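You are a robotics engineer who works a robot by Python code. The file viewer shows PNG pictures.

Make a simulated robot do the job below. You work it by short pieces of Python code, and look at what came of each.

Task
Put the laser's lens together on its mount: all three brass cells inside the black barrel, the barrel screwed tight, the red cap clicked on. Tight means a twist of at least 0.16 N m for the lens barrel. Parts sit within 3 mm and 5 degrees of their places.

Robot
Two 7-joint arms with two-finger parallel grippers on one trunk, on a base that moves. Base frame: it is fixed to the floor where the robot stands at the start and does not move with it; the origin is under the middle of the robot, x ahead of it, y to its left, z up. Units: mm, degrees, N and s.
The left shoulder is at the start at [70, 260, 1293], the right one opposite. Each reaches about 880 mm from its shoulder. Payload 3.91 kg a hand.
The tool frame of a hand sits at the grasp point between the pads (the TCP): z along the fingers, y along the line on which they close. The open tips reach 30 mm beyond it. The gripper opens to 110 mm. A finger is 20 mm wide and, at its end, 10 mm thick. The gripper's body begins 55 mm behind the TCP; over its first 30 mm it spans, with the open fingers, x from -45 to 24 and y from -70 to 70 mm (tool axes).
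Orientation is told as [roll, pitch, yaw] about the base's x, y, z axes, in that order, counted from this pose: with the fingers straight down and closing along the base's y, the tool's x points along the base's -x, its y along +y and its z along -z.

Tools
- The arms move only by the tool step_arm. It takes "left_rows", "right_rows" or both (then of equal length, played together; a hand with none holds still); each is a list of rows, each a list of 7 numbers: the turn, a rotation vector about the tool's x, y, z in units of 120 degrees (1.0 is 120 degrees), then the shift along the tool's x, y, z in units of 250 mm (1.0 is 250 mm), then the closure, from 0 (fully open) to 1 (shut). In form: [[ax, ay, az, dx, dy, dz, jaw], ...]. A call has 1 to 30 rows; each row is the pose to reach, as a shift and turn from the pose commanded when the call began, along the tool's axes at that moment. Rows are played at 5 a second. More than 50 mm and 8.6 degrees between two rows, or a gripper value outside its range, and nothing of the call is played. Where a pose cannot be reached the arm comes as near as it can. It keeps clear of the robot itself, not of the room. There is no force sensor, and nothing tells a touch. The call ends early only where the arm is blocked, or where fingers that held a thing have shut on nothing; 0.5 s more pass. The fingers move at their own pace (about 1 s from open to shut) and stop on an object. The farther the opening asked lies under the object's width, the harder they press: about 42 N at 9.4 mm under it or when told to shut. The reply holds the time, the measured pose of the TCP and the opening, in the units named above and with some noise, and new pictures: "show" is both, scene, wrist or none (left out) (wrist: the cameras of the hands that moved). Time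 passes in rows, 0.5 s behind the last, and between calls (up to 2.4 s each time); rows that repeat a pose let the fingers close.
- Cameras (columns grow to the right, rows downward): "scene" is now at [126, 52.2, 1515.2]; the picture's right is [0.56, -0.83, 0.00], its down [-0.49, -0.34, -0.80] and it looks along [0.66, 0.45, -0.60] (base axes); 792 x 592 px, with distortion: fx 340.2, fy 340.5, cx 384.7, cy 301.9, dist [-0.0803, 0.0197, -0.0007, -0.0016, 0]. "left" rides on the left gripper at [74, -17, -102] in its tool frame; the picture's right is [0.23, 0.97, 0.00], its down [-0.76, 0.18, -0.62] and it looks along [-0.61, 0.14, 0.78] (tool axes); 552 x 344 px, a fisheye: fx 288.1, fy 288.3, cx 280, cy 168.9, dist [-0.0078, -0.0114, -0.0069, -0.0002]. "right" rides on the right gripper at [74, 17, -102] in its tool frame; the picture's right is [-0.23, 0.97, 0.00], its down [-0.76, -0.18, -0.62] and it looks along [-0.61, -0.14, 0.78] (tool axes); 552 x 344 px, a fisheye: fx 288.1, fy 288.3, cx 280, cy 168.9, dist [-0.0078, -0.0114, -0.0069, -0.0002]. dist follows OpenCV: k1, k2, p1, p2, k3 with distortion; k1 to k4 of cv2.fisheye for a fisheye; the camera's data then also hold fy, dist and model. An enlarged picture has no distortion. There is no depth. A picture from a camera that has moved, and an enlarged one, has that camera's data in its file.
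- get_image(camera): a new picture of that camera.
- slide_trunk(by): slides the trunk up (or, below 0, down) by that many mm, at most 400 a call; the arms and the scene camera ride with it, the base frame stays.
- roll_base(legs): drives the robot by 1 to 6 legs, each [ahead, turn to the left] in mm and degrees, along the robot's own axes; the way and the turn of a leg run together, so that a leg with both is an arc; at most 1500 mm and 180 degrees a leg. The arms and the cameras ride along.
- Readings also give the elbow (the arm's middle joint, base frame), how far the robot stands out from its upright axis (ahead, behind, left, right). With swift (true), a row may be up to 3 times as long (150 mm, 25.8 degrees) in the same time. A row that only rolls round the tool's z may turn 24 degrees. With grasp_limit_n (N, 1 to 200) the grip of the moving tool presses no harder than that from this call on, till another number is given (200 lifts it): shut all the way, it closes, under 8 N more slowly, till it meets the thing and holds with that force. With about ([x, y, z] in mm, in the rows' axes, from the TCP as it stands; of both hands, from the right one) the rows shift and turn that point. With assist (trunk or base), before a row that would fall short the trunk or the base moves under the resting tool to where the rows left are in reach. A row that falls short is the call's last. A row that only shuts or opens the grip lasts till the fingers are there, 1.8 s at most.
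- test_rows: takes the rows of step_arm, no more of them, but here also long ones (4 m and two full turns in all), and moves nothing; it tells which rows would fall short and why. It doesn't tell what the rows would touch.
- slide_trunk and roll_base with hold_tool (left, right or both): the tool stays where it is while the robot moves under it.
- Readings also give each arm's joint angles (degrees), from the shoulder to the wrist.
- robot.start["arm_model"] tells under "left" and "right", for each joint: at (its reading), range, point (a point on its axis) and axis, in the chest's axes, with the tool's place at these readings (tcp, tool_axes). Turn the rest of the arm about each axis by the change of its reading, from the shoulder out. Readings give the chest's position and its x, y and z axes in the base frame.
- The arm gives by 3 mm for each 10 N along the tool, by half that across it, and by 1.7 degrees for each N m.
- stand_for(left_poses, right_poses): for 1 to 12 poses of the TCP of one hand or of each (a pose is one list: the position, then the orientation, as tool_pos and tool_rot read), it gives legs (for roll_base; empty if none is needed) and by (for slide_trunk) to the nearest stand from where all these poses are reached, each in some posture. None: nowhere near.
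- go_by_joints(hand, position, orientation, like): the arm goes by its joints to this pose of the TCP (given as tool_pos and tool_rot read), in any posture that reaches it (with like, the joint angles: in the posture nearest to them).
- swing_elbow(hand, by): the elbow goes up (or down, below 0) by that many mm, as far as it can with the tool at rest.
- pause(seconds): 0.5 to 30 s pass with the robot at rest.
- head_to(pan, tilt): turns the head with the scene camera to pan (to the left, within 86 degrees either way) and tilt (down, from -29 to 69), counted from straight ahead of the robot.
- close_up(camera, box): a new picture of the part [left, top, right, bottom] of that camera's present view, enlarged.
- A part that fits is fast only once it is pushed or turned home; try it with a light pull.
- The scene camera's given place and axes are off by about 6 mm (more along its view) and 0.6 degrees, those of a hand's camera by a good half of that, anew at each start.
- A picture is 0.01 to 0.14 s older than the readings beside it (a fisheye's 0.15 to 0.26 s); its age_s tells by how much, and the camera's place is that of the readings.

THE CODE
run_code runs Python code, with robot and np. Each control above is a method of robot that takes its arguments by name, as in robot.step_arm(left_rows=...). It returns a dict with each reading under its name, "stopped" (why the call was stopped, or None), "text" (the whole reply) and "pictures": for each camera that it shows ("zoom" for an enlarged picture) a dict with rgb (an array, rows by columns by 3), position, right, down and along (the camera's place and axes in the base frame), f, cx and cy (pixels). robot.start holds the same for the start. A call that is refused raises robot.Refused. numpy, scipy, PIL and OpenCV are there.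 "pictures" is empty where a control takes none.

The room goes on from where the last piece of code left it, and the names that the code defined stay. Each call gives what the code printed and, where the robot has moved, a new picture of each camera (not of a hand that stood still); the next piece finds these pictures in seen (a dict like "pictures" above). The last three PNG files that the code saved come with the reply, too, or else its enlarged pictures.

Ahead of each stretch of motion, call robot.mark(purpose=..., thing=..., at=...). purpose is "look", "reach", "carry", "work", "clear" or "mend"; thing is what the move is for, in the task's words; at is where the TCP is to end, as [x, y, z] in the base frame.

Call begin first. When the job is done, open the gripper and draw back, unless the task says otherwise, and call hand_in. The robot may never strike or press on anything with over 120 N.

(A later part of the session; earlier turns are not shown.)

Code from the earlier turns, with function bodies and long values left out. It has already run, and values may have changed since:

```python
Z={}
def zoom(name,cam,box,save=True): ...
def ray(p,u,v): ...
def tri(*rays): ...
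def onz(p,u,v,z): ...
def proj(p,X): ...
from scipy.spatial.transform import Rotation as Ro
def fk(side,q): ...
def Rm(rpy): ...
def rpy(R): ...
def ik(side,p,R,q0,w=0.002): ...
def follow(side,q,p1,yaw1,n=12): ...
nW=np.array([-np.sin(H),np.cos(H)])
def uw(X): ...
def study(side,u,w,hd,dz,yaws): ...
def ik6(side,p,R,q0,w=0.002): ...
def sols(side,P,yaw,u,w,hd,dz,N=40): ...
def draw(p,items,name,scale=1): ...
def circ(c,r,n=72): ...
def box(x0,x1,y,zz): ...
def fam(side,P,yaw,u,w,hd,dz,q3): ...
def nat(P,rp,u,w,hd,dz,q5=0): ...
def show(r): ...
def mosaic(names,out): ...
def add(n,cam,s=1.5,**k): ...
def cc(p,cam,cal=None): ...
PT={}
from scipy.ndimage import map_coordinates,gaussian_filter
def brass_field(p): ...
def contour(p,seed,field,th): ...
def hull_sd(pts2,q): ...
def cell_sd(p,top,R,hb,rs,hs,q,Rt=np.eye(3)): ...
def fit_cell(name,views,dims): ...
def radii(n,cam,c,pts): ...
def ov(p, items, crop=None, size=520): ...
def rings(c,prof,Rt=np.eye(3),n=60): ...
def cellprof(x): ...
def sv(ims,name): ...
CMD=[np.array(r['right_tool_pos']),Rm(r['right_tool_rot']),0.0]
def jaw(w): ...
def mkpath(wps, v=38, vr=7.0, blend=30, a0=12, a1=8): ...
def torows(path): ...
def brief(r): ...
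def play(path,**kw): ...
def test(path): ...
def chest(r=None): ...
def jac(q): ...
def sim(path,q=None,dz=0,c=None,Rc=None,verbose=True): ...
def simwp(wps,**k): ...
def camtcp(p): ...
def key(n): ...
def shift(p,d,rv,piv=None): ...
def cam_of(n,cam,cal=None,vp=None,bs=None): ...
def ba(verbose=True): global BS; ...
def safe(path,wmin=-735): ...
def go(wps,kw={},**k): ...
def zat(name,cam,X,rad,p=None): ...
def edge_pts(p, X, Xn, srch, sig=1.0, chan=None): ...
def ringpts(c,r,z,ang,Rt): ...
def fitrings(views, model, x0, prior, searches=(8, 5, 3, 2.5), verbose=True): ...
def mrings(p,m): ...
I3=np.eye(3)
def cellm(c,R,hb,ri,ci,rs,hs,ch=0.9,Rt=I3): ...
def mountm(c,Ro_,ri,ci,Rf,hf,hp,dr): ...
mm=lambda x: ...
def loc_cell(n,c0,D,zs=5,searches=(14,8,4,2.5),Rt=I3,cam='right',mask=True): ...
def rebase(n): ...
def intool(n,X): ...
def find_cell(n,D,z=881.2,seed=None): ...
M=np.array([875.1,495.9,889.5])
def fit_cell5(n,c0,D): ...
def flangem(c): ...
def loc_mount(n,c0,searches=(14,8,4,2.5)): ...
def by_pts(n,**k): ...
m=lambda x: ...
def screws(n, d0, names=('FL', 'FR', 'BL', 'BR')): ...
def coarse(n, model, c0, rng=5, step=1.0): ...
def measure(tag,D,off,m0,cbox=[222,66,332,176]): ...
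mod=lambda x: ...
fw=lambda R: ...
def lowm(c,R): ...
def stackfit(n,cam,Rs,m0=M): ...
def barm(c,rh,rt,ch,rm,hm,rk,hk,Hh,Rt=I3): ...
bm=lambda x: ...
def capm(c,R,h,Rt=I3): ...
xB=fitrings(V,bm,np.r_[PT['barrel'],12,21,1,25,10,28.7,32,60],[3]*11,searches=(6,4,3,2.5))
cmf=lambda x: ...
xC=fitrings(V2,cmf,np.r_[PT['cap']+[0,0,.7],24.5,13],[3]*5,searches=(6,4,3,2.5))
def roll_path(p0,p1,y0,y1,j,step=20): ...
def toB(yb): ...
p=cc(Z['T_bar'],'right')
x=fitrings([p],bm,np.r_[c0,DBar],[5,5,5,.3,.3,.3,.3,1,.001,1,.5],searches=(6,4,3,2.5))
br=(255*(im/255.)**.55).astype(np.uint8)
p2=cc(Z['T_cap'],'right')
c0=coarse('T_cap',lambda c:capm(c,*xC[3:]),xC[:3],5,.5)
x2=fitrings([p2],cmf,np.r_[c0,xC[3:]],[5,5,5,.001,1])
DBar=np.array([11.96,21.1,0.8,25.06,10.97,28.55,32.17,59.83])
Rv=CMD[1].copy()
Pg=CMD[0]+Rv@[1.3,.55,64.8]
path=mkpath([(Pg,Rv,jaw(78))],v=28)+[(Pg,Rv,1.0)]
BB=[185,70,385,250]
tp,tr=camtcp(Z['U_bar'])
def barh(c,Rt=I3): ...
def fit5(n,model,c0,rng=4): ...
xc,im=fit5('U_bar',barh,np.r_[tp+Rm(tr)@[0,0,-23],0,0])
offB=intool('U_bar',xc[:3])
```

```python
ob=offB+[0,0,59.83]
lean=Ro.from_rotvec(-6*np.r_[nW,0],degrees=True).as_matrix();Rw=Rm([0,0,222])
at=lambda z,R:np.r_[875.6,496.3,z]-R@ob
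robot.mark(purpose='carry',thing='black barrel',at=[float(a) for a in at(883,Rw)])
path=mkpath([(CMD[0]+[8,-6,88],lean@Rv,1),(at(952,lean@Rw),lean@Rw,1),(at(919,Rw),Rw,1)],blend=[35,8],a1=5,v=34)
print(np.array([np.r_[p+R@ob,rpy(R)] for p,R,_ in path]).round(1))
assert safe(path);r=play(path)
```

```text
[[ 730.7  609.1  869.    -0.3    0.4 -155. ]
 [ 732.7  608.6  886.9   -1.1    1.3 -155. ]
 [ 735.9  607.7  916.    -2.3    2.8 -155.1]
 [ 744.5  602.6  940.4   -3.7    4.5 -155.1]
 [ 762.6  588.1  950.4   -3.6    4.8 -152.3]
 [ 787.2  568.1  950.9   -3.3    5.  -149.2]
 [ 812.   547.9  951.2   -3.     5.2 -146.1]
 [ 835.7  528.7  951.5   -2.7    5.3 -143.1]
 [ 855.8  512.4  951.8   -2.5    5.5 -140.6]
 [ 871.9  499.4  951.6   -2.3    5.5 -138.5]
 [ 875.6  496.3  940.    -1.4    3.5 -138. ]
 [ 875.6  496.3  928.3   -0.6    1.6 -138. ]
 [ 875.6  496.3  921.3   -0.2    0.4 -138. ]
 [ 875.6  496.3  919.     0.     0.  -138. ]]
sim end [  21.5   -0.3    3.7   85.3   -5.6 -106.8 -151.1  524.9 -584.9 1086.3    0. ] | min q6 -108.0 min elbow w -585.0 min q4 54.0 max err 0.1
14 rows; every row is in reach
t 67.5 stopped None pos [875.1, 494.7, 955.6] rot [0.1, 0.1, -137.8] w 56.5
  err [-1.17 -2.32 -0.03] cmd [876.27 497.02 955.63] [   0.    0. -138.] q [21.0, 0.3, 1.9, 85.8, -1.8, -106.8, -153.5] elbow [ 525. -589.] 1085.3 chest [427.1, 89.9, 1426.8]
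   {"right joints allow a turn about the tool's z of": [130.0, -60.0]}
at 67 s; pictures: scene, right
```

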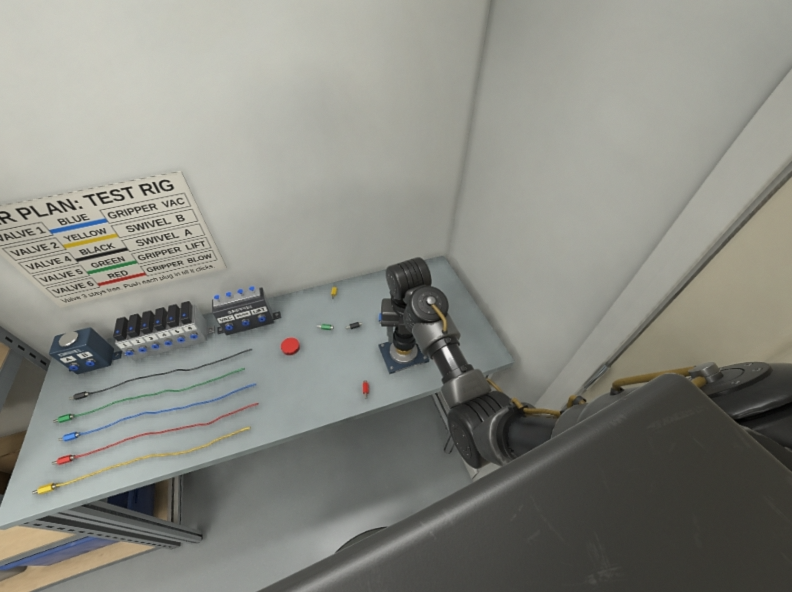

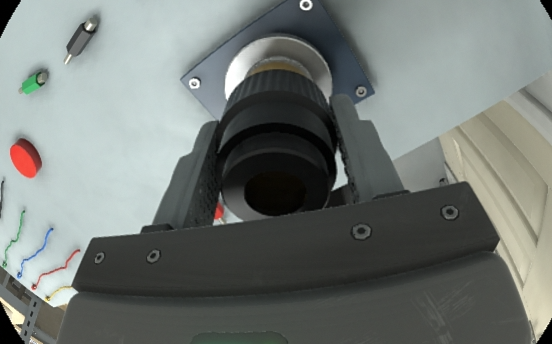

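```python
SC={k:PT[k]-np.array([875.1,495.9,889.5]) for k in('FL','FR','BL','BR')}
def flange2(c,Rt=I3): return [(c,I3,36,-9.3,[(-85,85)]),(c,I3,36,-20.2,[(-60,60)])]
def screw_fit(n,m0,cam='right'):
    # hex socket centroids (dark inside bright ring)
    p=cc(Z[n],cam);g=gaussian_filter(p['rgb'].astype(float).mean(2),.7);h,w=g.shape;obs={}
    for k,d in SC.items():
        u,v=proj(p,m0+d)[0];rad=np.ptp(proj(p,circ(m0+d,4))[:,0])/2
        if not(rad<u<w-rad and rad<v<h-rad): continue
        x0,y0=int(max(0,u-3*rad)),int(max(0,v-3*rad));a=p['rgb'][y0:int(v+3*rad),x0:int(u+3*rad)].astype(float)
        obs[k]=(u,v)
    return obs
def measureB(tag,m0,model=None,off=None,box=None):
    model=model or barh;off=offB if off is None else off
    zoom(tag+'c','right',box or BB,save=False);zat(tag+'m','right',m0-[0,0,12],44)
    tp,tr=camtcp(Z[tag+'c']);print('tcp',tp,tr)
    xc,im1=fit5(tag+'c',model,np.r_[tp+Rm(tr)@off,0,0],3)
    p=cc(Z[tag+'m'],'right');xm=fitrings([p],flange2,coarse(tag+'m',flange2,m0,5,.5),[5,5,5],searches=(4,2.5))
    print('top - mount',xc[:3]-xm,'tilt',xc[3:],'in tool',intool(tag+'c',xc[:3]))
    sv([im1,ov(p,mrings(p,flange2(xm)+[(xm+d,I3,3.8,0,[(0,350)]) for d in SC.values()][:0]),size=552),Z[tag+'m']['rgb']],'m1');return xc,xm
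xc,xm_=measureB('V',M)
zoom('V_all','right',[170,0,385,130],save=False);zat('V_s','scene',M+[0,0,15],55)
p=cc(Z['V_all'],'right');print({k:proj(p,xm_+d)[0] for k,d in SC.items()})
mosaic(['V_all'],'m2');mosaic(['V_s'],'m3')
```

```text
tcp [875.39 496.27 955.06] [   0.08    0.17 -137.79]
fit [874.65 495.55 978.22   0.1   -0.33] res [(0, 44, 0.37), (1, 39, 1.46), (2, 51, 0.39), (3, 36, 0.26), (4, 34, 0.26)]
fit [876.25 496.05 889.42] res [(0, 43, 0.11), (1, 31, 0.15)]
top - mount [-1.6 -0.5 88.8] tilt [ 0.1  -0.33] in tool [ -0.96   0.07 -23.16]
{'FL': array([233.66, 500.94]), 'FR': array([465.15, 362.97]), 'BL': array([ 90.2 , 344.19]), 'BR': array([345.63, 141.99])}
at 67 s; pictures: m1.png, m2.png, m3.png
```

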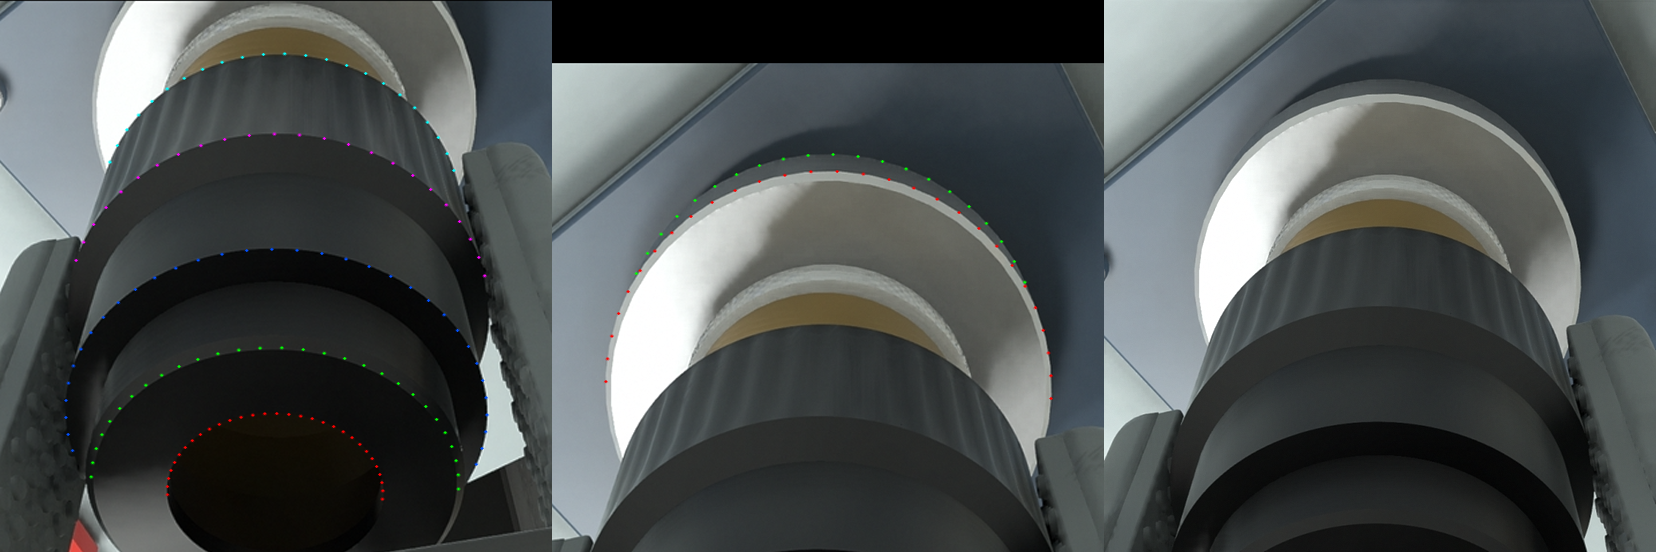

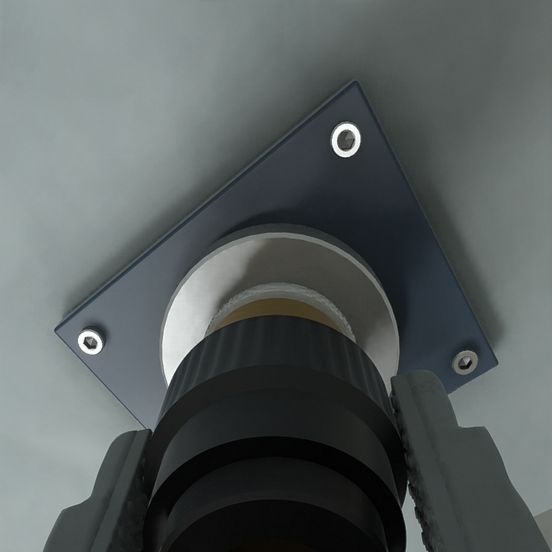

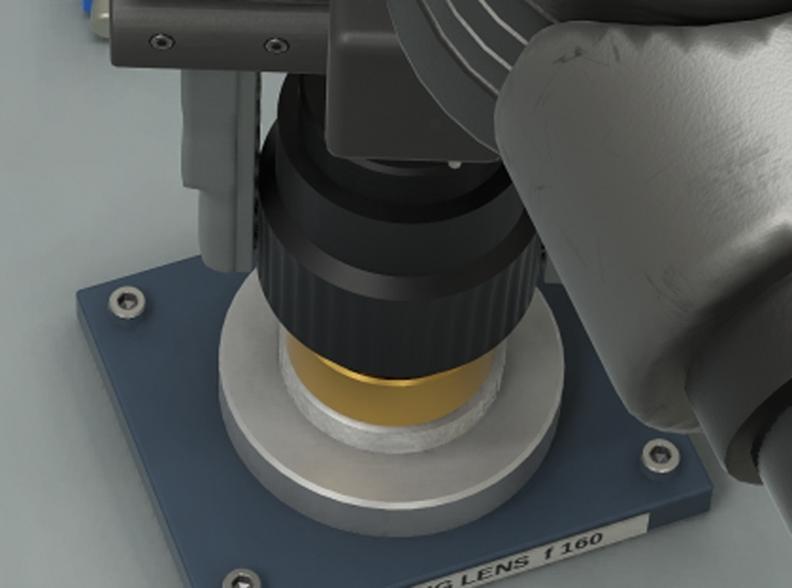

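```python
c=CMD[0].copy();d=np.array([1.3,.5,0])
path=[(c+d+[0,0,-z],Rw,1) for z in (3,9,16,22,26,28.5)]
assert safe(path);r=play(path)
```

```text
sim end [  20.8    0.4    2.1   81.    -1.7 -101.8 -153.5  521.9 -588.9 1084.1    0. ] | min q6 -106.0 min elbow w -589.0 min q4 81.0 max err 0.1
6 rows; every row is in reach
t 69.0 stopped None pos [877.1, 497.0, 926.2] rot [0.1, 0.2, -137.8] w 56.9
  err [-0.47 -0.52 -0.93] cmd [877.57 497.52 927.13] [   0.    0. -138.] q [20.6, 0.4, 2.0, 81.1, -2.3, -101.5, -153.1] elbow [ 522. -587.] 1084.5 chest [427.3, 89.8, 1426.8]
   {"right joints allow a turn about the tool's z of": [150.0, -80.0]}
at 69 s; pictures: scene, right
```

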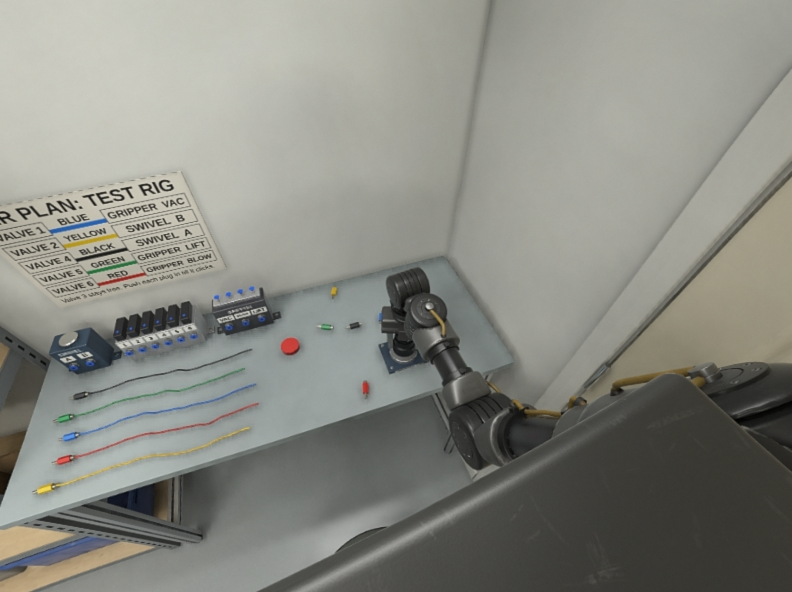

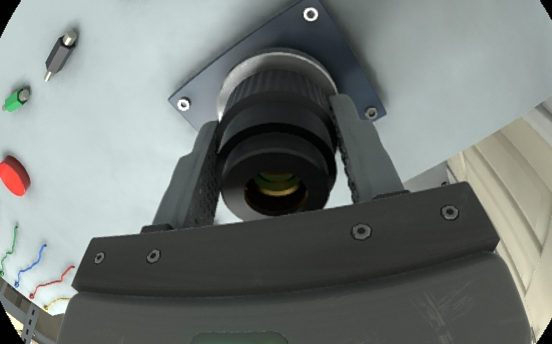

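```python
xc,xm_=measureB('W',M);zat('W_s','scene',M+[0,0,15],55);mosaic(['W_s'],'m3')
```

```text
tcp [876.63 497.26 926.07] [   0.12    0.23 -137.77]
fit [875.92 496.52 949.28   0.16  -0.32] res [(0, 46, 0.45), (1, 40, 1.41), (2, 51, 0.31), (3, 33, 0.26), (4, 34, 0.3)]
fit [875.43 495.54 889.11] res [(0, 42, 0.2), (1, 31, 0.22)]
top - mount [ 0.49  0.98 60.16] tilt [ 0.16 -0.32] in tool [ -0.93   0.12 -23.21]
at 69 s; pictures: m1.png, m3.png
```

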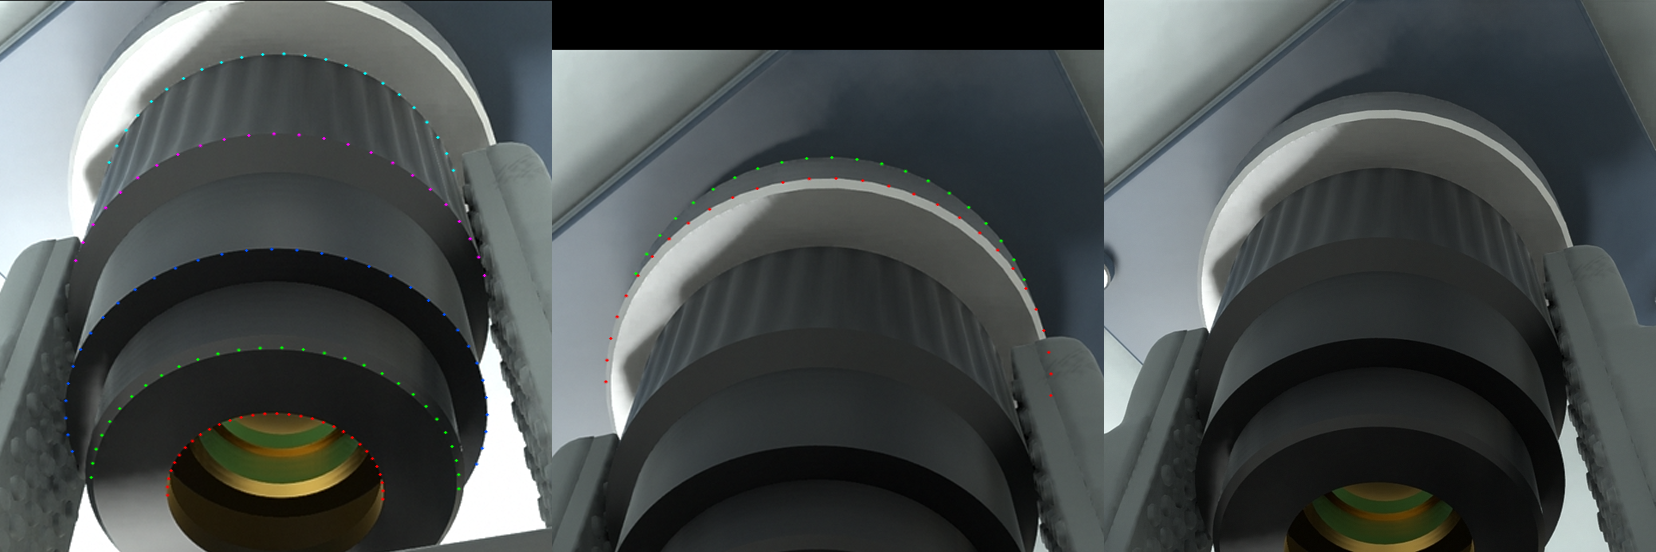

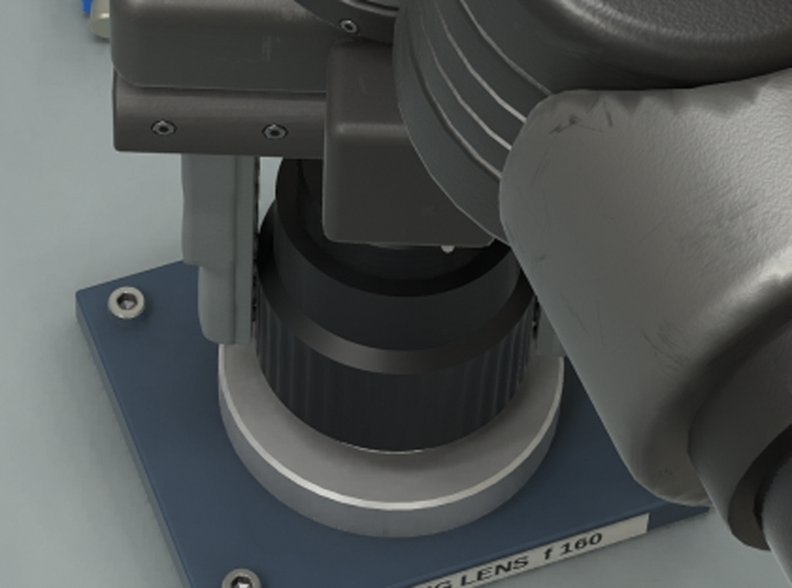

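```python
c=CMD[0].copy();d=np.array([-.7,-.9,0])
path=[(c+d+[0,0,-z],Rw,1) for z in (1.5,4,6,7)]
assert safe(path);r=play(path)
```

```text
sim end [  20.5    0.4    2.2   80.2   -2.2 -100.7 -153.1  520.2 -589.  1083.2    0. ] | min q6 -102.0 min elbow w -589.0 min q4 80.0 max err 0.0
4 rows; every row is in reach
t 70.0 stopped None pos [876.7, 497.6, 924.9] rot [0.2, 0.4, -138.0] w 56.5
  err [-0.17  0.98  4.77] cmd [876.87 496.62 920.13] [   0.    0. -138.] q [20.6, 0.5, 2.0, 80.7, -2.4, -101.1, -152.9] elbow [ 525. -590.] 1083.6 chest [425.1, 89.4, 1428.0]
   {"right joints allow a turn about the tool's z of": [150.0, -80.0]}
at 70 s; pictures: scene
```

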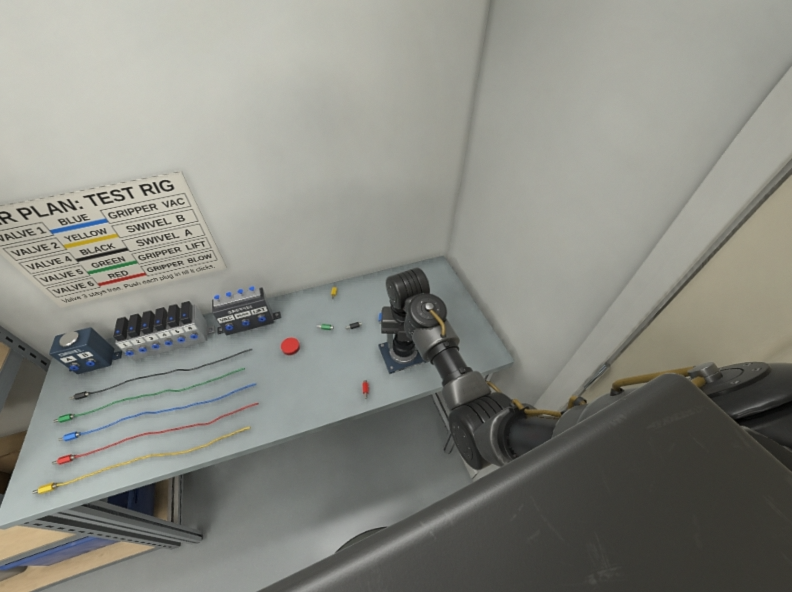

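```python
xc,xm_=measureB('X',M);zat('X_s','scene',M+[0,0,15],55);mosaic(['X_s'],'m3')
def turn(deg,dz,steps,j=1,o=None):
    o=ob if o is None else o
    piv=CMD[0]+CMD[1]@o;a=np.cumsum(steps)/np.sum(steps);out=[]
    for t in a:
        R=Ro.from_euler('z',-deg*t,degrees=True).as_matrix()@CMD[1];out.append((piv+[0,0,dz*t]-R@o,R,j))
    return out
test(turn(400,-2,[1]*25));o=sim(turn(400,-2,[1]*25))
```

```text
tcp [877.12 497.54 924.98] [   0.03    0.32 -137.81]
fit [875.66 496.07 947.92   0.11  -0.12] res [(0, 46, 0.48), (1, 40, 1.46), (2, 51, 0.27), (3, 36, 0.27), (4, 34, 0.32)]
fit [875.81 496.02 888.89] res [(0, 43, 0.49), (1, 31, 0.24)]
top - mount [-0.15  0.05 59.03] tilt [ 0.11 -0.12] in tool [ -1.93   0.12 -22.95]
25 right hand would fall short: row 11, 12, 13, 14, 15, 16, 17 (row 11: the arm would meet the robot's body; short by 0.0 mm and 16.0 degrees; another posture of the arm reaches the last pose; with assist the robot looks for a place from which the rows are in reach)
sim end [  30.8   -2.    -9.2   60.4   80.9  -94.7  169.   575.1 -560.5 1119.1   31.3] | min q6 -103.0 min elbow w -597.0 min q4 60.0 max err 31.3
at 70 s; pictures: scene, m1.png, m3.png
```

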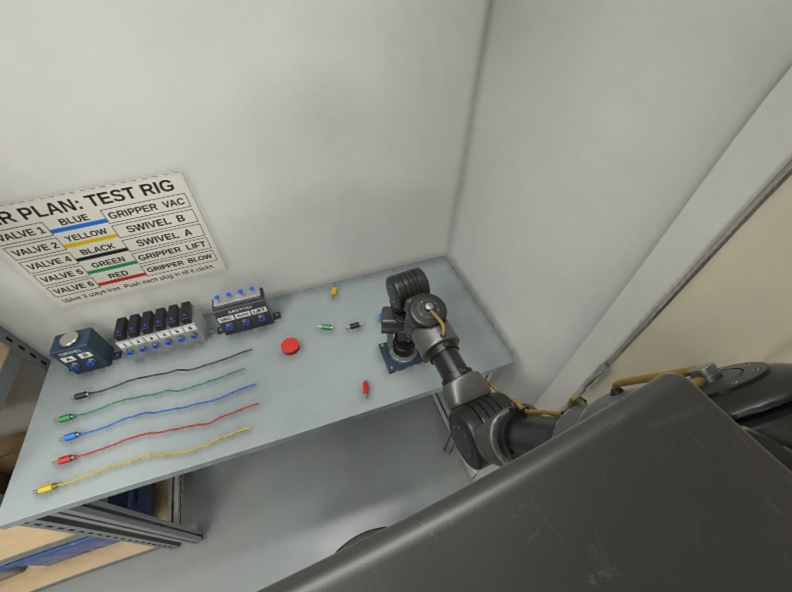

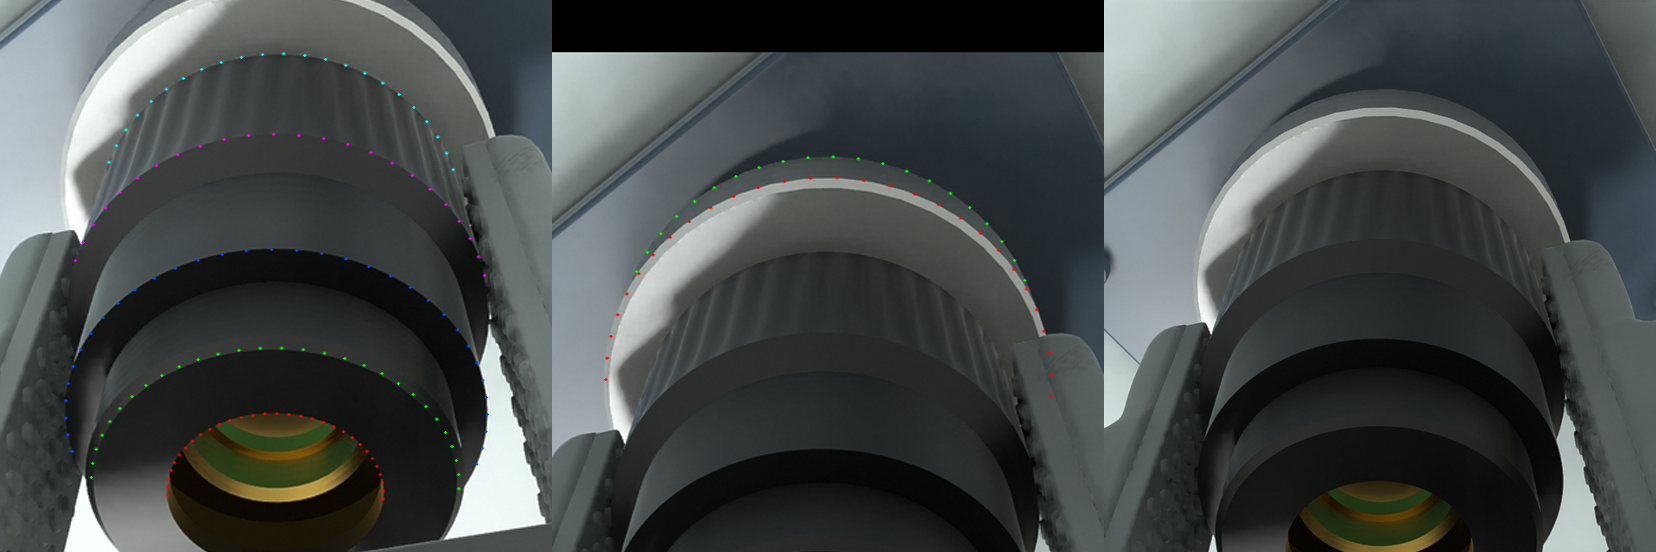

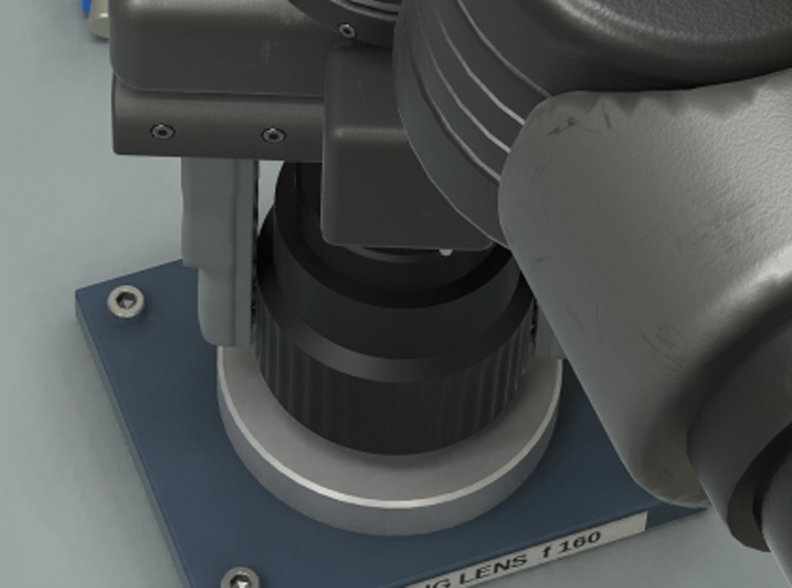

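```python
offB=intool('Xc',xc[:3]);ob=np.array([-1.5,0.05,36.9])
robot.mark(purpose='work',thing='black barrel',at=[float(a) for a in CMD[0]])
path=turn(140,0,[4,8]+[8.4]*14+[7,3.4])
path=[(p+[0,0,min(1,(i+1)/2)*2.2-1.2*i/len(path)],R,j) for i,(p,R,j) in enumerate(path)]
assert safe(path);r=play(path,grasp_limit_n=13)
```

```text
sim end [  25.2    3.9  -17.    73.2   58.6 -102.4  -57.2  546.3 -598.2 1098.7    0. ] | min q6 -102.0 min elbow w -599.0 min q4 73.0 max err 0.0
18 rows; every row is in reach
t 73.9 stopped None pos [875.2, 493.9, 924.5] rot [-0.2, -0.1, 82.5] w 56.5
  err [-0.43 -0.19  3.31] cmd [875.63 494.09 921.19] [ 0.  0. 82.] q [25.6, 4.7, -19.1, 73.6, 61.4, -103.8, -58.6] elbow [ 547. -602.] 1097.6 chest [425.5, 88.8, 1426.0]
   {"right joints allow a turn about the tool's z of": [10.0, -220.0]}
at 74 s; pictures: scene, right
```

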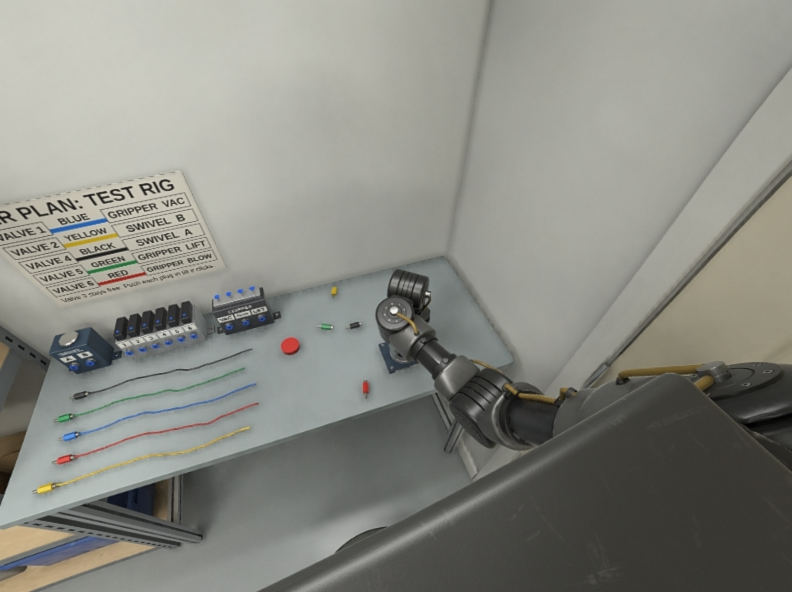

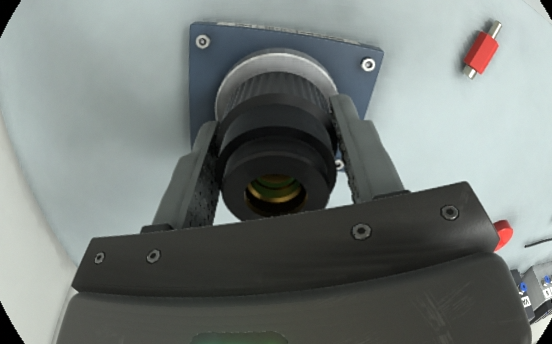

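```python
xc,xm_=measureB('Y',M);zat('Y_s','scene',M+[0,0,15],55);mosaic(['Y_s'],'m3')
test(turn(200,-2,[1]*25))
```

```text
tcp [875.29 494.13 923.63] [-0.27 -0.12 82.37]
fit [875.59 496.25 946.9   -0.11   0.09] res [(0, 46, 0.49), (1, 43, 1.26), (2, 51, 0.5), (3, 36, 0.24), (4, 34, 0.29)]
fit [875.36 495.9  889.86] res [(0, 43, 0.26), (1, 31, 0.18)]
top - mount [ 0.23  0.35 57.04] tilt [-0.11  0.09] in tool [ -2.19  -0.13 -23.26]
25 right hand would fall short: row 3, 4, 5, 6, 7, 8, 9, 10, 11, 12, 13, 14, 15, 16, 17, 18, 19, 20, 21, 22, 23 (row 3: the arm would meet the robot's body; short by 1.0 mm and 8.0 degrees; another posture of the arm reaches the last pose; with assist the robot looks for a place from which the rows are in reach)
at 74 s; pictures: scene, m1.png, m3.png
```

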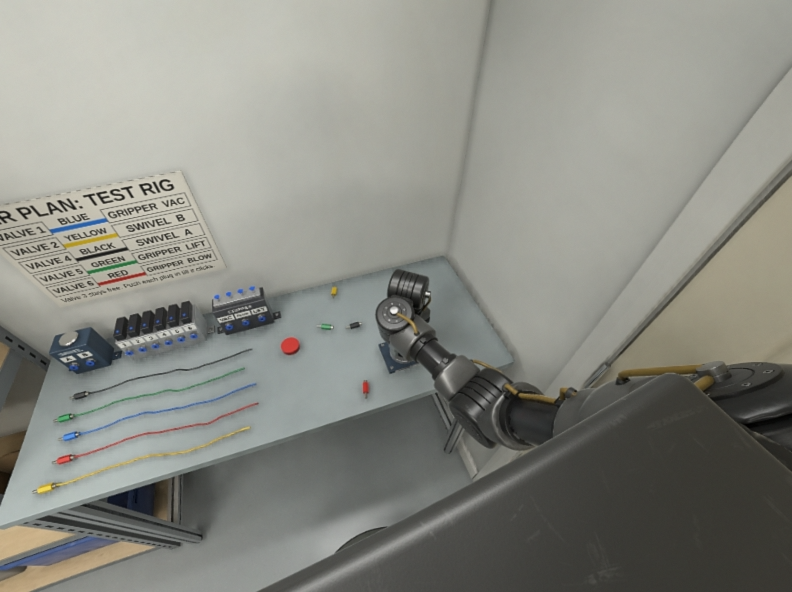

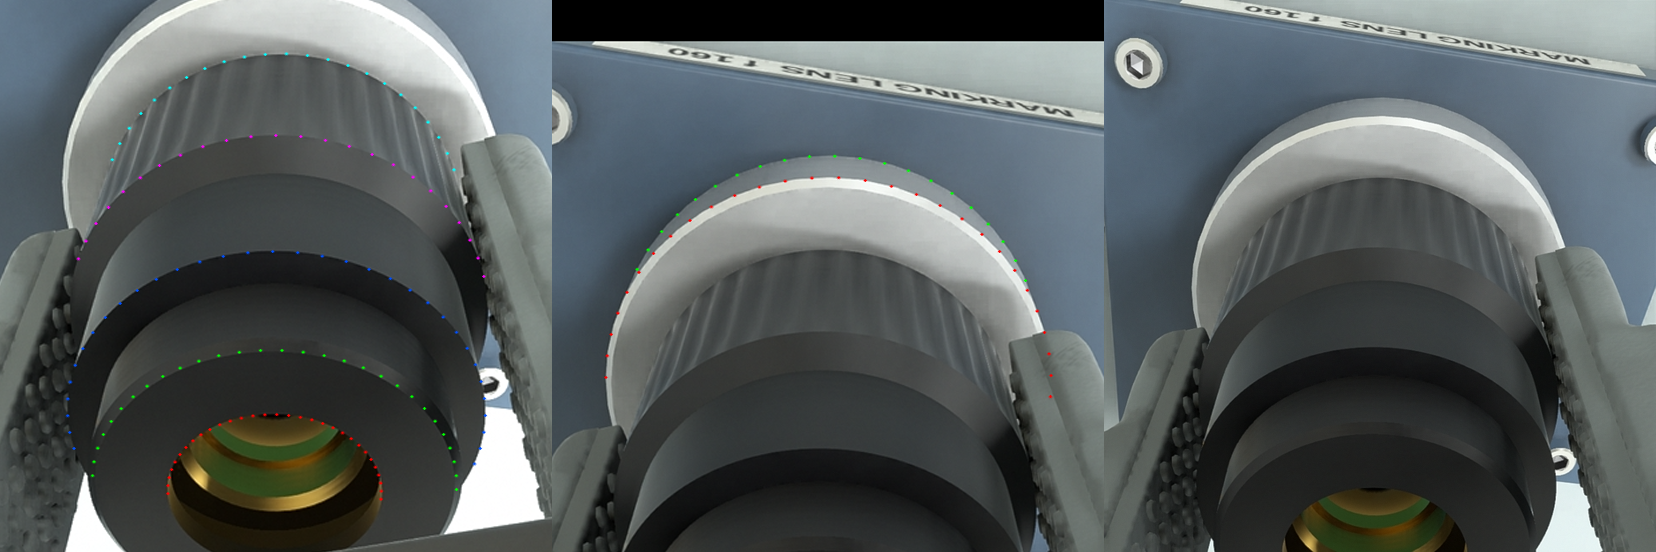

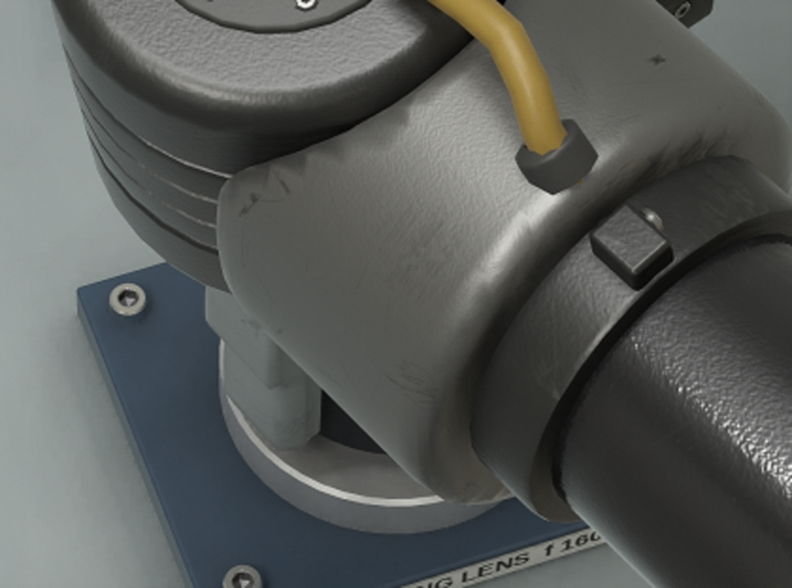

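```python
def height(tag,xc,xm):
    pc=cc(Z[tag+'c'],'right');pm=cc(Z[tag+'m'],'right')
    m=lambda x:flange2(x[:3])+barh(x[:3]+[0,0,x[3]])[2:]
    best=None
    x=fitrings([pm],m,np.r_[xm,xc[2]-xm[2]],[5,5,5,5],searches=(8,5,3,2.5))
    return x
hX=height('X',np.array([875.66,496.07,947.92]),np.array([875.81,496.02,888.89]))
hY=height('Y',xc,xm_)
def knurl(tag,xc):
    p=cc(Z[tag+'c'],'right');d=p['position']-xc[:3];az=np.arctan2(d[1],d[0]);a=np.radians(np.arange(-60,60,.25))
    g=p['rgb'].astype(float).mean(2);pr=0
    for z in np.arange(-56,-36,1.):
        q=proj(p,ringpts(xc[:3],28.55,z,az+a,I3));pr=pr+map_coordinates(g,[q[:,1],q[:,0]],order=1)
    pr=np.log(pr);pr-=gaussian_filter(pr,20);return pr
kX=knurl('X',np.array([875.66,496.07,947.92]));kY=knurl('Y',xc)
def lag(a,b):
    c=np.correlate(a,b,'full')/np.linalg.norm(a)/np.linalg.norm(b);n=len(a)-1;i=c[n-20:n+21].argmax()-20;return i*.25,c[n+i].round(2)
print(lag(kX,kY))
ax=CMD[0]+CMD[1]@[-2.0,0,0]+[0,0,2.4];print(ax)
def rolls(p,y0,steps,j): return [(p,Rm([0,0,y0+a]),j) for a in np.cumsum(steps)]
for back in (200,215):
    st=np.array([10,20]+[23]*7+[17,7.]);st*=back/st.sum()
    pb=[(ax,CMD[1],jaw(74))]+rolls(ax,82,st,jaw(74))
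    for fwd in (back,back+15):
        test(pb+rolls(ax-[0,0,2],82+back,-st*fwd/back,1))
```

```text
fit [875.82 496.16 889.19  58.96] res [(0, 42, 0.37), (1, 31, 0.29), (2, 51, 0.03), (3, 35, 0.18), (4, 34, 0.31)]
fit [875.48 496.1  888.96  58.19] res [(0, 43, 0.25), (1, 31, 0.26), (2, 50, 0.03), (3, 35, 0.23), (4, 33, 0.24)]
(np.float64(-0.25), np.float64(0.97))
[875.91 496.07 923.59]
23 right hand would fall short: row 11, 12, 13, 14 (row 11: the arm would meet the robot's body; short by 0.0 mm and 157.0 degrees; another posture of the arm reaches the last pose; with assist the robot looks for a place from which the rows are in reach)
23 right hand would fall short: row 11, 12, 13, 14 (row 11: the arm would meet the robot's body; short by 0.0 mm and 157.0 degrees; another posture of the arm reaches the last pose; with assist the robot looks for a place from which the rows are in reach)
23 right hand would fall short: row 10, 11, 12, 13, 14, 15 (row 10: the arm would meet the robot's body; short by 0.0 mm and 157.0 degrees; another posture of the arm reaches the last pose; with assist the robot looks for a place from which the rows are in reach)
23 right hand would fall short: row 10, 11, 12, 13, 14, 15 (row 10: the arm would meet the robot's body; short by 0.0 mm and 157.0 degrees; another posture of the arm reaches the last pose; with assist the robot looks for a place from which the rows are in reach)
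at 74 s; pictures: scene
```

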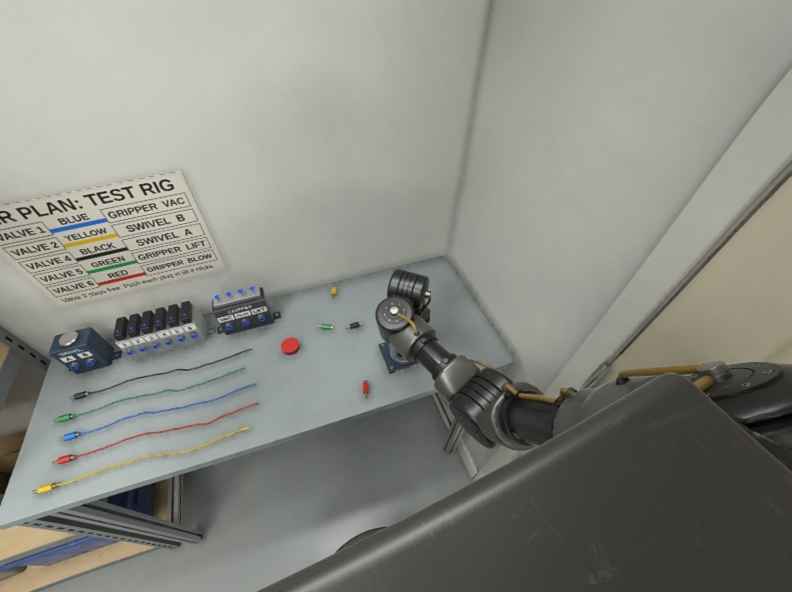

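```python
def torows(path):
    rows=[];prev=np.zeros(3)
    for p,R,j in path:
        rv=Ro.from_matrix(CMD[1].T@R).as_rotvec(degrees=True);n=np.linalg.norm(rv)
        if n>1e-6:
            rv=min([rv*(1+360*k/n) for k in(-2,-1,0,1)],key=lambda a:np.linalg.norm(a-prev))
        prev=rv;rows.append([float(a) for a in np.r_[rv/120,CMD[1].T@(p-CMD[0])/250,j]])
    return rows
zoom('Y_hole','right',[235,160,315,225],save=False)
def bright(p,gm=.4):
    q=dict(p);q['rgb']=(255*np.clip((p['rgb']/255.)**gm*1.5,0,1)).astype(np.uint8);return q
ims=[]
for n,c in [('T_bar',np.array([731.22,609.25,920.33])),('A_r_barrel',xB[:3]),('Y_hole',xc[:3])]:
    p=bright(cam_of(n,'right'))
    ims.append(ov(p,mrings(p,[(c,I3,11.96,0,[(0,354)]),(c,I3,11.96,-4,[(120,160)]),(c,I3,11.96,-8,[(120,160)]),(c,I3,11.96,-11,[(120,160)])])))
sv(ims,'m1')
```

```text
at 74 s; pictures: m1.png
```

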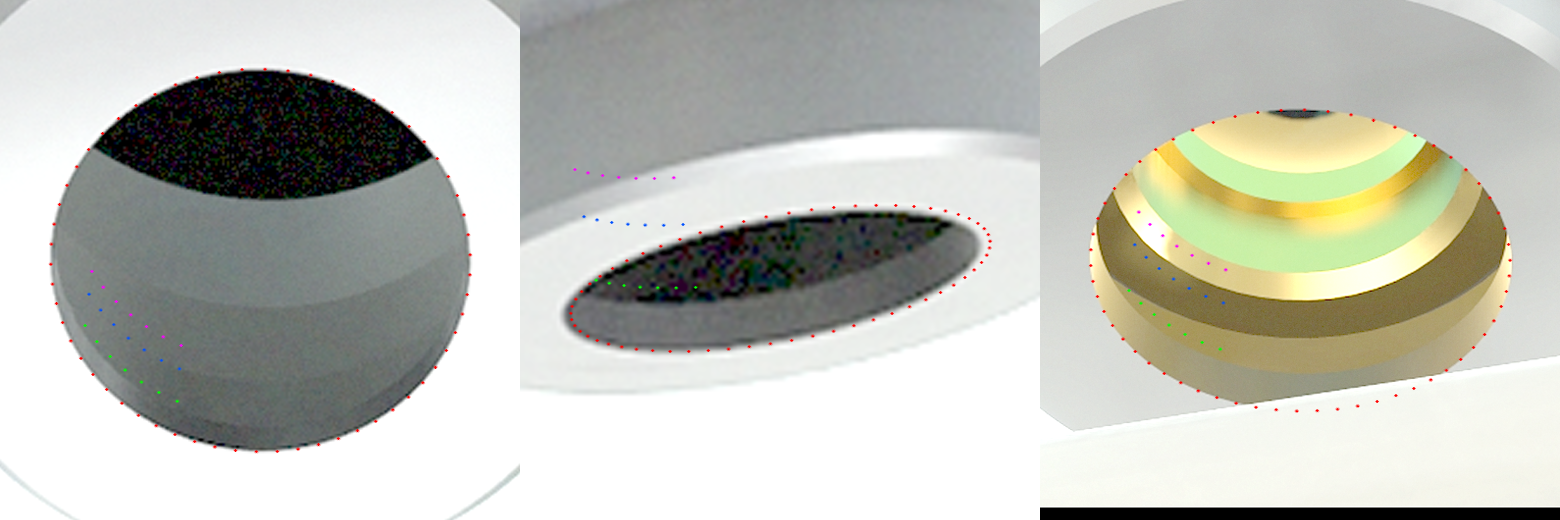

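```python
for back in (190,200,215):
    st=np.array([10,20]+[23]*7+[17,7.]);st*=back/st.sum()
    pb=[(ax,CMD[1],jaw(74))]+rolls(ax,82,st,jaw(74))
    for fwd in (back,back+15):
        pp=pb+rolls(ax-[0,0,2],82+back,-st*fwd/back,1);test(pp)
    o=sim(pp);print(o[11].round())
```

```text
23 every row is in reach
23 every row is in reach
sim end [  22.7    3.1  -11.1   77.4   37.9 -101.7  -26.3  532.1 -597.9 1089.2    0. ] | min q6 -103.0 min elbow w -600.0 min q4 73.0 max err 0.1
[  25.   -3.   18.   75.  -51. -103. -168.  541. -574. 1095.    0.]
23 every row is in reach
23 every row is in reach
sim end [  21.9    2.6   -8.4   78.5   29.6 -101.4  -20.4  527.4 -596.6 1086.8    0. ] | min q6 -104.0 min elbow w -600.0 min q4 72.0 max err 0.1
[  27.   -3.   22.   72.  -64. -104. -169.  552. -574. 1101.    0.]
23 right hand would fall short: row 23 (row 23: the arm would meet the robot's body; short by 0.0 mm and 3.0 degrees; another posture of the arm reaches the last pose; with assist the robot looks for a place from which the rows are in reach)
23 right hand would fall short: row 22 (row 22: the arm would meet the robot's body; short by 0.0 mm and 12.0 degrees; another posture of the arm reaches the last pose; with assist the robot looks for a place from which the rows are in reach)
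sim end [  21.2    1.9   -5.    79.6   19.1 -101.1  -12.9  522.9 -594.2 1084.6    0. ] | min q6 -105.0 min elbow w -600.0 min q4 66.0 max err 0.6
[  30.   -3.   26.   66.  -81. -105. -169.  571. -576. 1113.    1.]
at 74 s; pictures: scene
```

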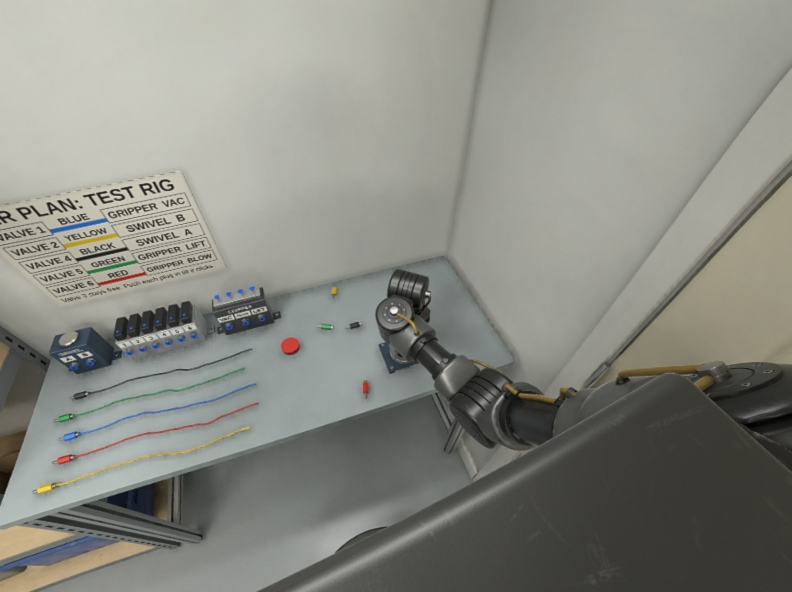

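```python
def steps(total,mx=22):
    n=1
    while True:
        k=np.arange(n);st=np.minimum(mx,np.minimum(10*(k+.8),9*(n-1-k+.7)))
        if st.sum()>=abs(total): return st*total/st.sum()
        n+=1
for dz in (0,-2,-3.5,-5):
  for back in (190,205):
    a2=ax+[0,0,dz]
    pb=[(a2,CMD[1],jaw(74))]+rolls(a2,82,[back/9]*9,jaw(74))
    pp=pb+rolls(a2,82+back,[-23]*20,1);print(dz,back,end=' ');test(pp)
```

```text
0 190 30 right hand would fall short: row 19, 20, 21, 22, 23, 24, 25, 26, 27 (row 19: the arm would meet the robot's body; short by 0.0 mm and 19.0 degrees; another posture of the arm reaches the last pose; with assist the robot looks for a place from which the rows are in reach)
0 205 30 right hand would fall short: row 19, 20, 21, 22, 23, 24, 25, 26, 27, 28 (row 19: the arm would meet the robot's body; short by 0.0 mm and 7.0 degrees; another posture of the arm reaches the last pose; with assist the robot looks for a place from which the rows are in reach)
-2 190 30 right hand would fall short: row 19, 20, 21, 22, 23, 24, 25, 26, 27 (row 19: the arm would meet the robot's body; short by 0.0 mm and 16.0 degrees; another posture of the arm reaches the last pose; with assist the robot looks for a place from which the rows are in reach)
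-2 205 30 right hand would fall short: row 19, 20, 21, 22, 23, 24, 25, 26, 27, 28 (row 19: the arm would meet the robot's body; short by 0.0 mm and 3.0 degrees; another posture of the arm reaches the last pose; with assist the robot looks for a place from which the rows are in reach)
-3.5 190 30 right hand would fall short: row 19, 20, 21, 22, 23, 24, 25, 26, 27 (row 19: the arm would meet the robot's body; short by 0.0 mm and 15.0 degrees; another posture of the arm reaches the last pose; with assist the robot looks for a place from which the rows are in reach)
-3.5 205 30 right hand would fall short: row 19, 20, 21, 22, 23, 24, 25, 26, 27, 28 (row 19: the arm would meet the robot's body; short by 0.0 mm and 3.0 degrees; another posture of the arm reaches the last pose; with assist the robot looks for a place from which the rows are in reach)
-5 190 30 right hand would fall short: row 30 (row 30: joint 5, 7 at its end (1 is at the shoulder); short by 2.0 mm and 17.0 degrees; another posture of the arm reaches the last pose; with assist the robot looks for a place from which the rows are in reach)
-5 205 30 right hand would fall short: row 30 (row 30: joint 5, 7 at its end (1 is at the shoulder); short by 1.0 mm and 3.0 degrees; another posture of the arm reaches the last pose; with assist the robot looks for a place from which the rows are in reach)
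at 74 s; pictures: scene
```

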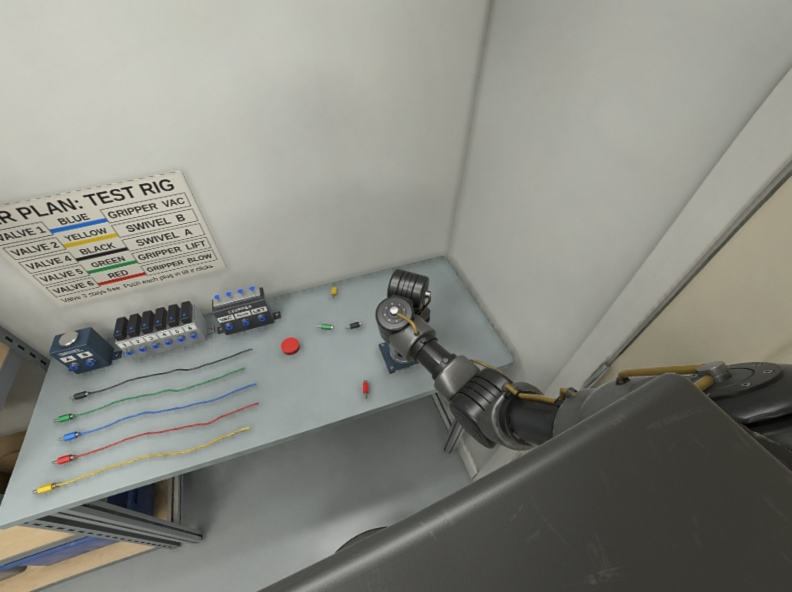

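```python
a2=ax+[0,0,-5.2]
robot.mark(purpose='work',thing='black barrel',at=[float(a) for a in a2])
path=[(CMD[0],CMD[1],jaw(74)),(a2,Rm([0,0,89]),jaw(74))]+rolls(a2,89,[17,23,23,23,23,23,23,20,10],jaw(74))
assert safe(path);r=play(path)
```

```text
sim end [  24.9   -2.1   18.1   73.7  -53.4 -101.6 -168.   542.3 -578.2 1095.3    0. ] | min q6 -103.0 min elbow w -600.0 min q4 73.0 max err 0.1
11 rows; every row is in reach
t 76.8 stopped None pos [875.0, 493.8, 917.4] rot [0.2, 0.1, -85.7] w 73.5
  err [-0.91 -2.27 -0.99] cmd [875.91 496.07 918.39] [  0.   0. -86.] q [24.5, -2.1, 18.1, 74.0, -54.7, -101.4, -167.0] elbow [ 542. -581.] 1093.4 chest [427.5, 89.7, 1426.2]
   {"right joints allow a turn about the tool's z of": [190.0, -30.0]}
at 77 s; pictures: scene, right
```

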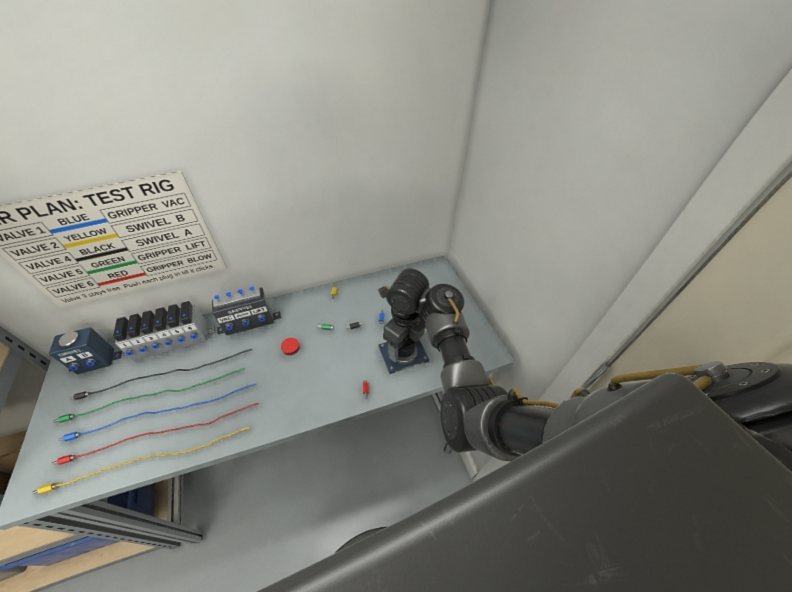

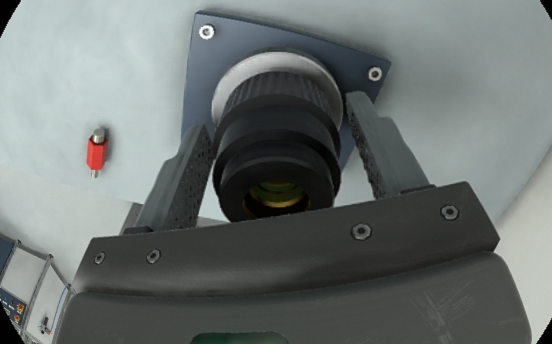

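```python
offB=np.array([0,0,-29.]);BB=[180,70,390,255]
xc,xm_=measureB('Za',M);hZ=height('Za',xc,xm_);zat('Za_s','scene',M+[0,0,15],55);mosaic(['Za_s'],'m3')
```

```text
tcp [875.02 494.41 916.63] [  0.22   0.09 -85.66]
fit [875.78 494.57 946.35   0.39   0.18] res [(0, 46, 0.43), (1, 41, 1.49), (2, 51, 0.26), (3, 36, 0.24), (4, 33, 0.49)]
fit [875.63 495.2  889.14] res [(0, 43, 0.19), (1, 27, 0.24)]
top - mount [ 0.15 -0.63 57.21] tilt [0.39 0.18] in tool [  0.15   0.88 -29.72]
fit [875.71 494.95 888.24  58.54] res [(0, 43, 0.26), (1, 27, 0.26), (2, 51, 0.49), (3, 36, 0.2), (4, 33, 0.28)]
at 77 s; pictures: m1.png, m3.png
```

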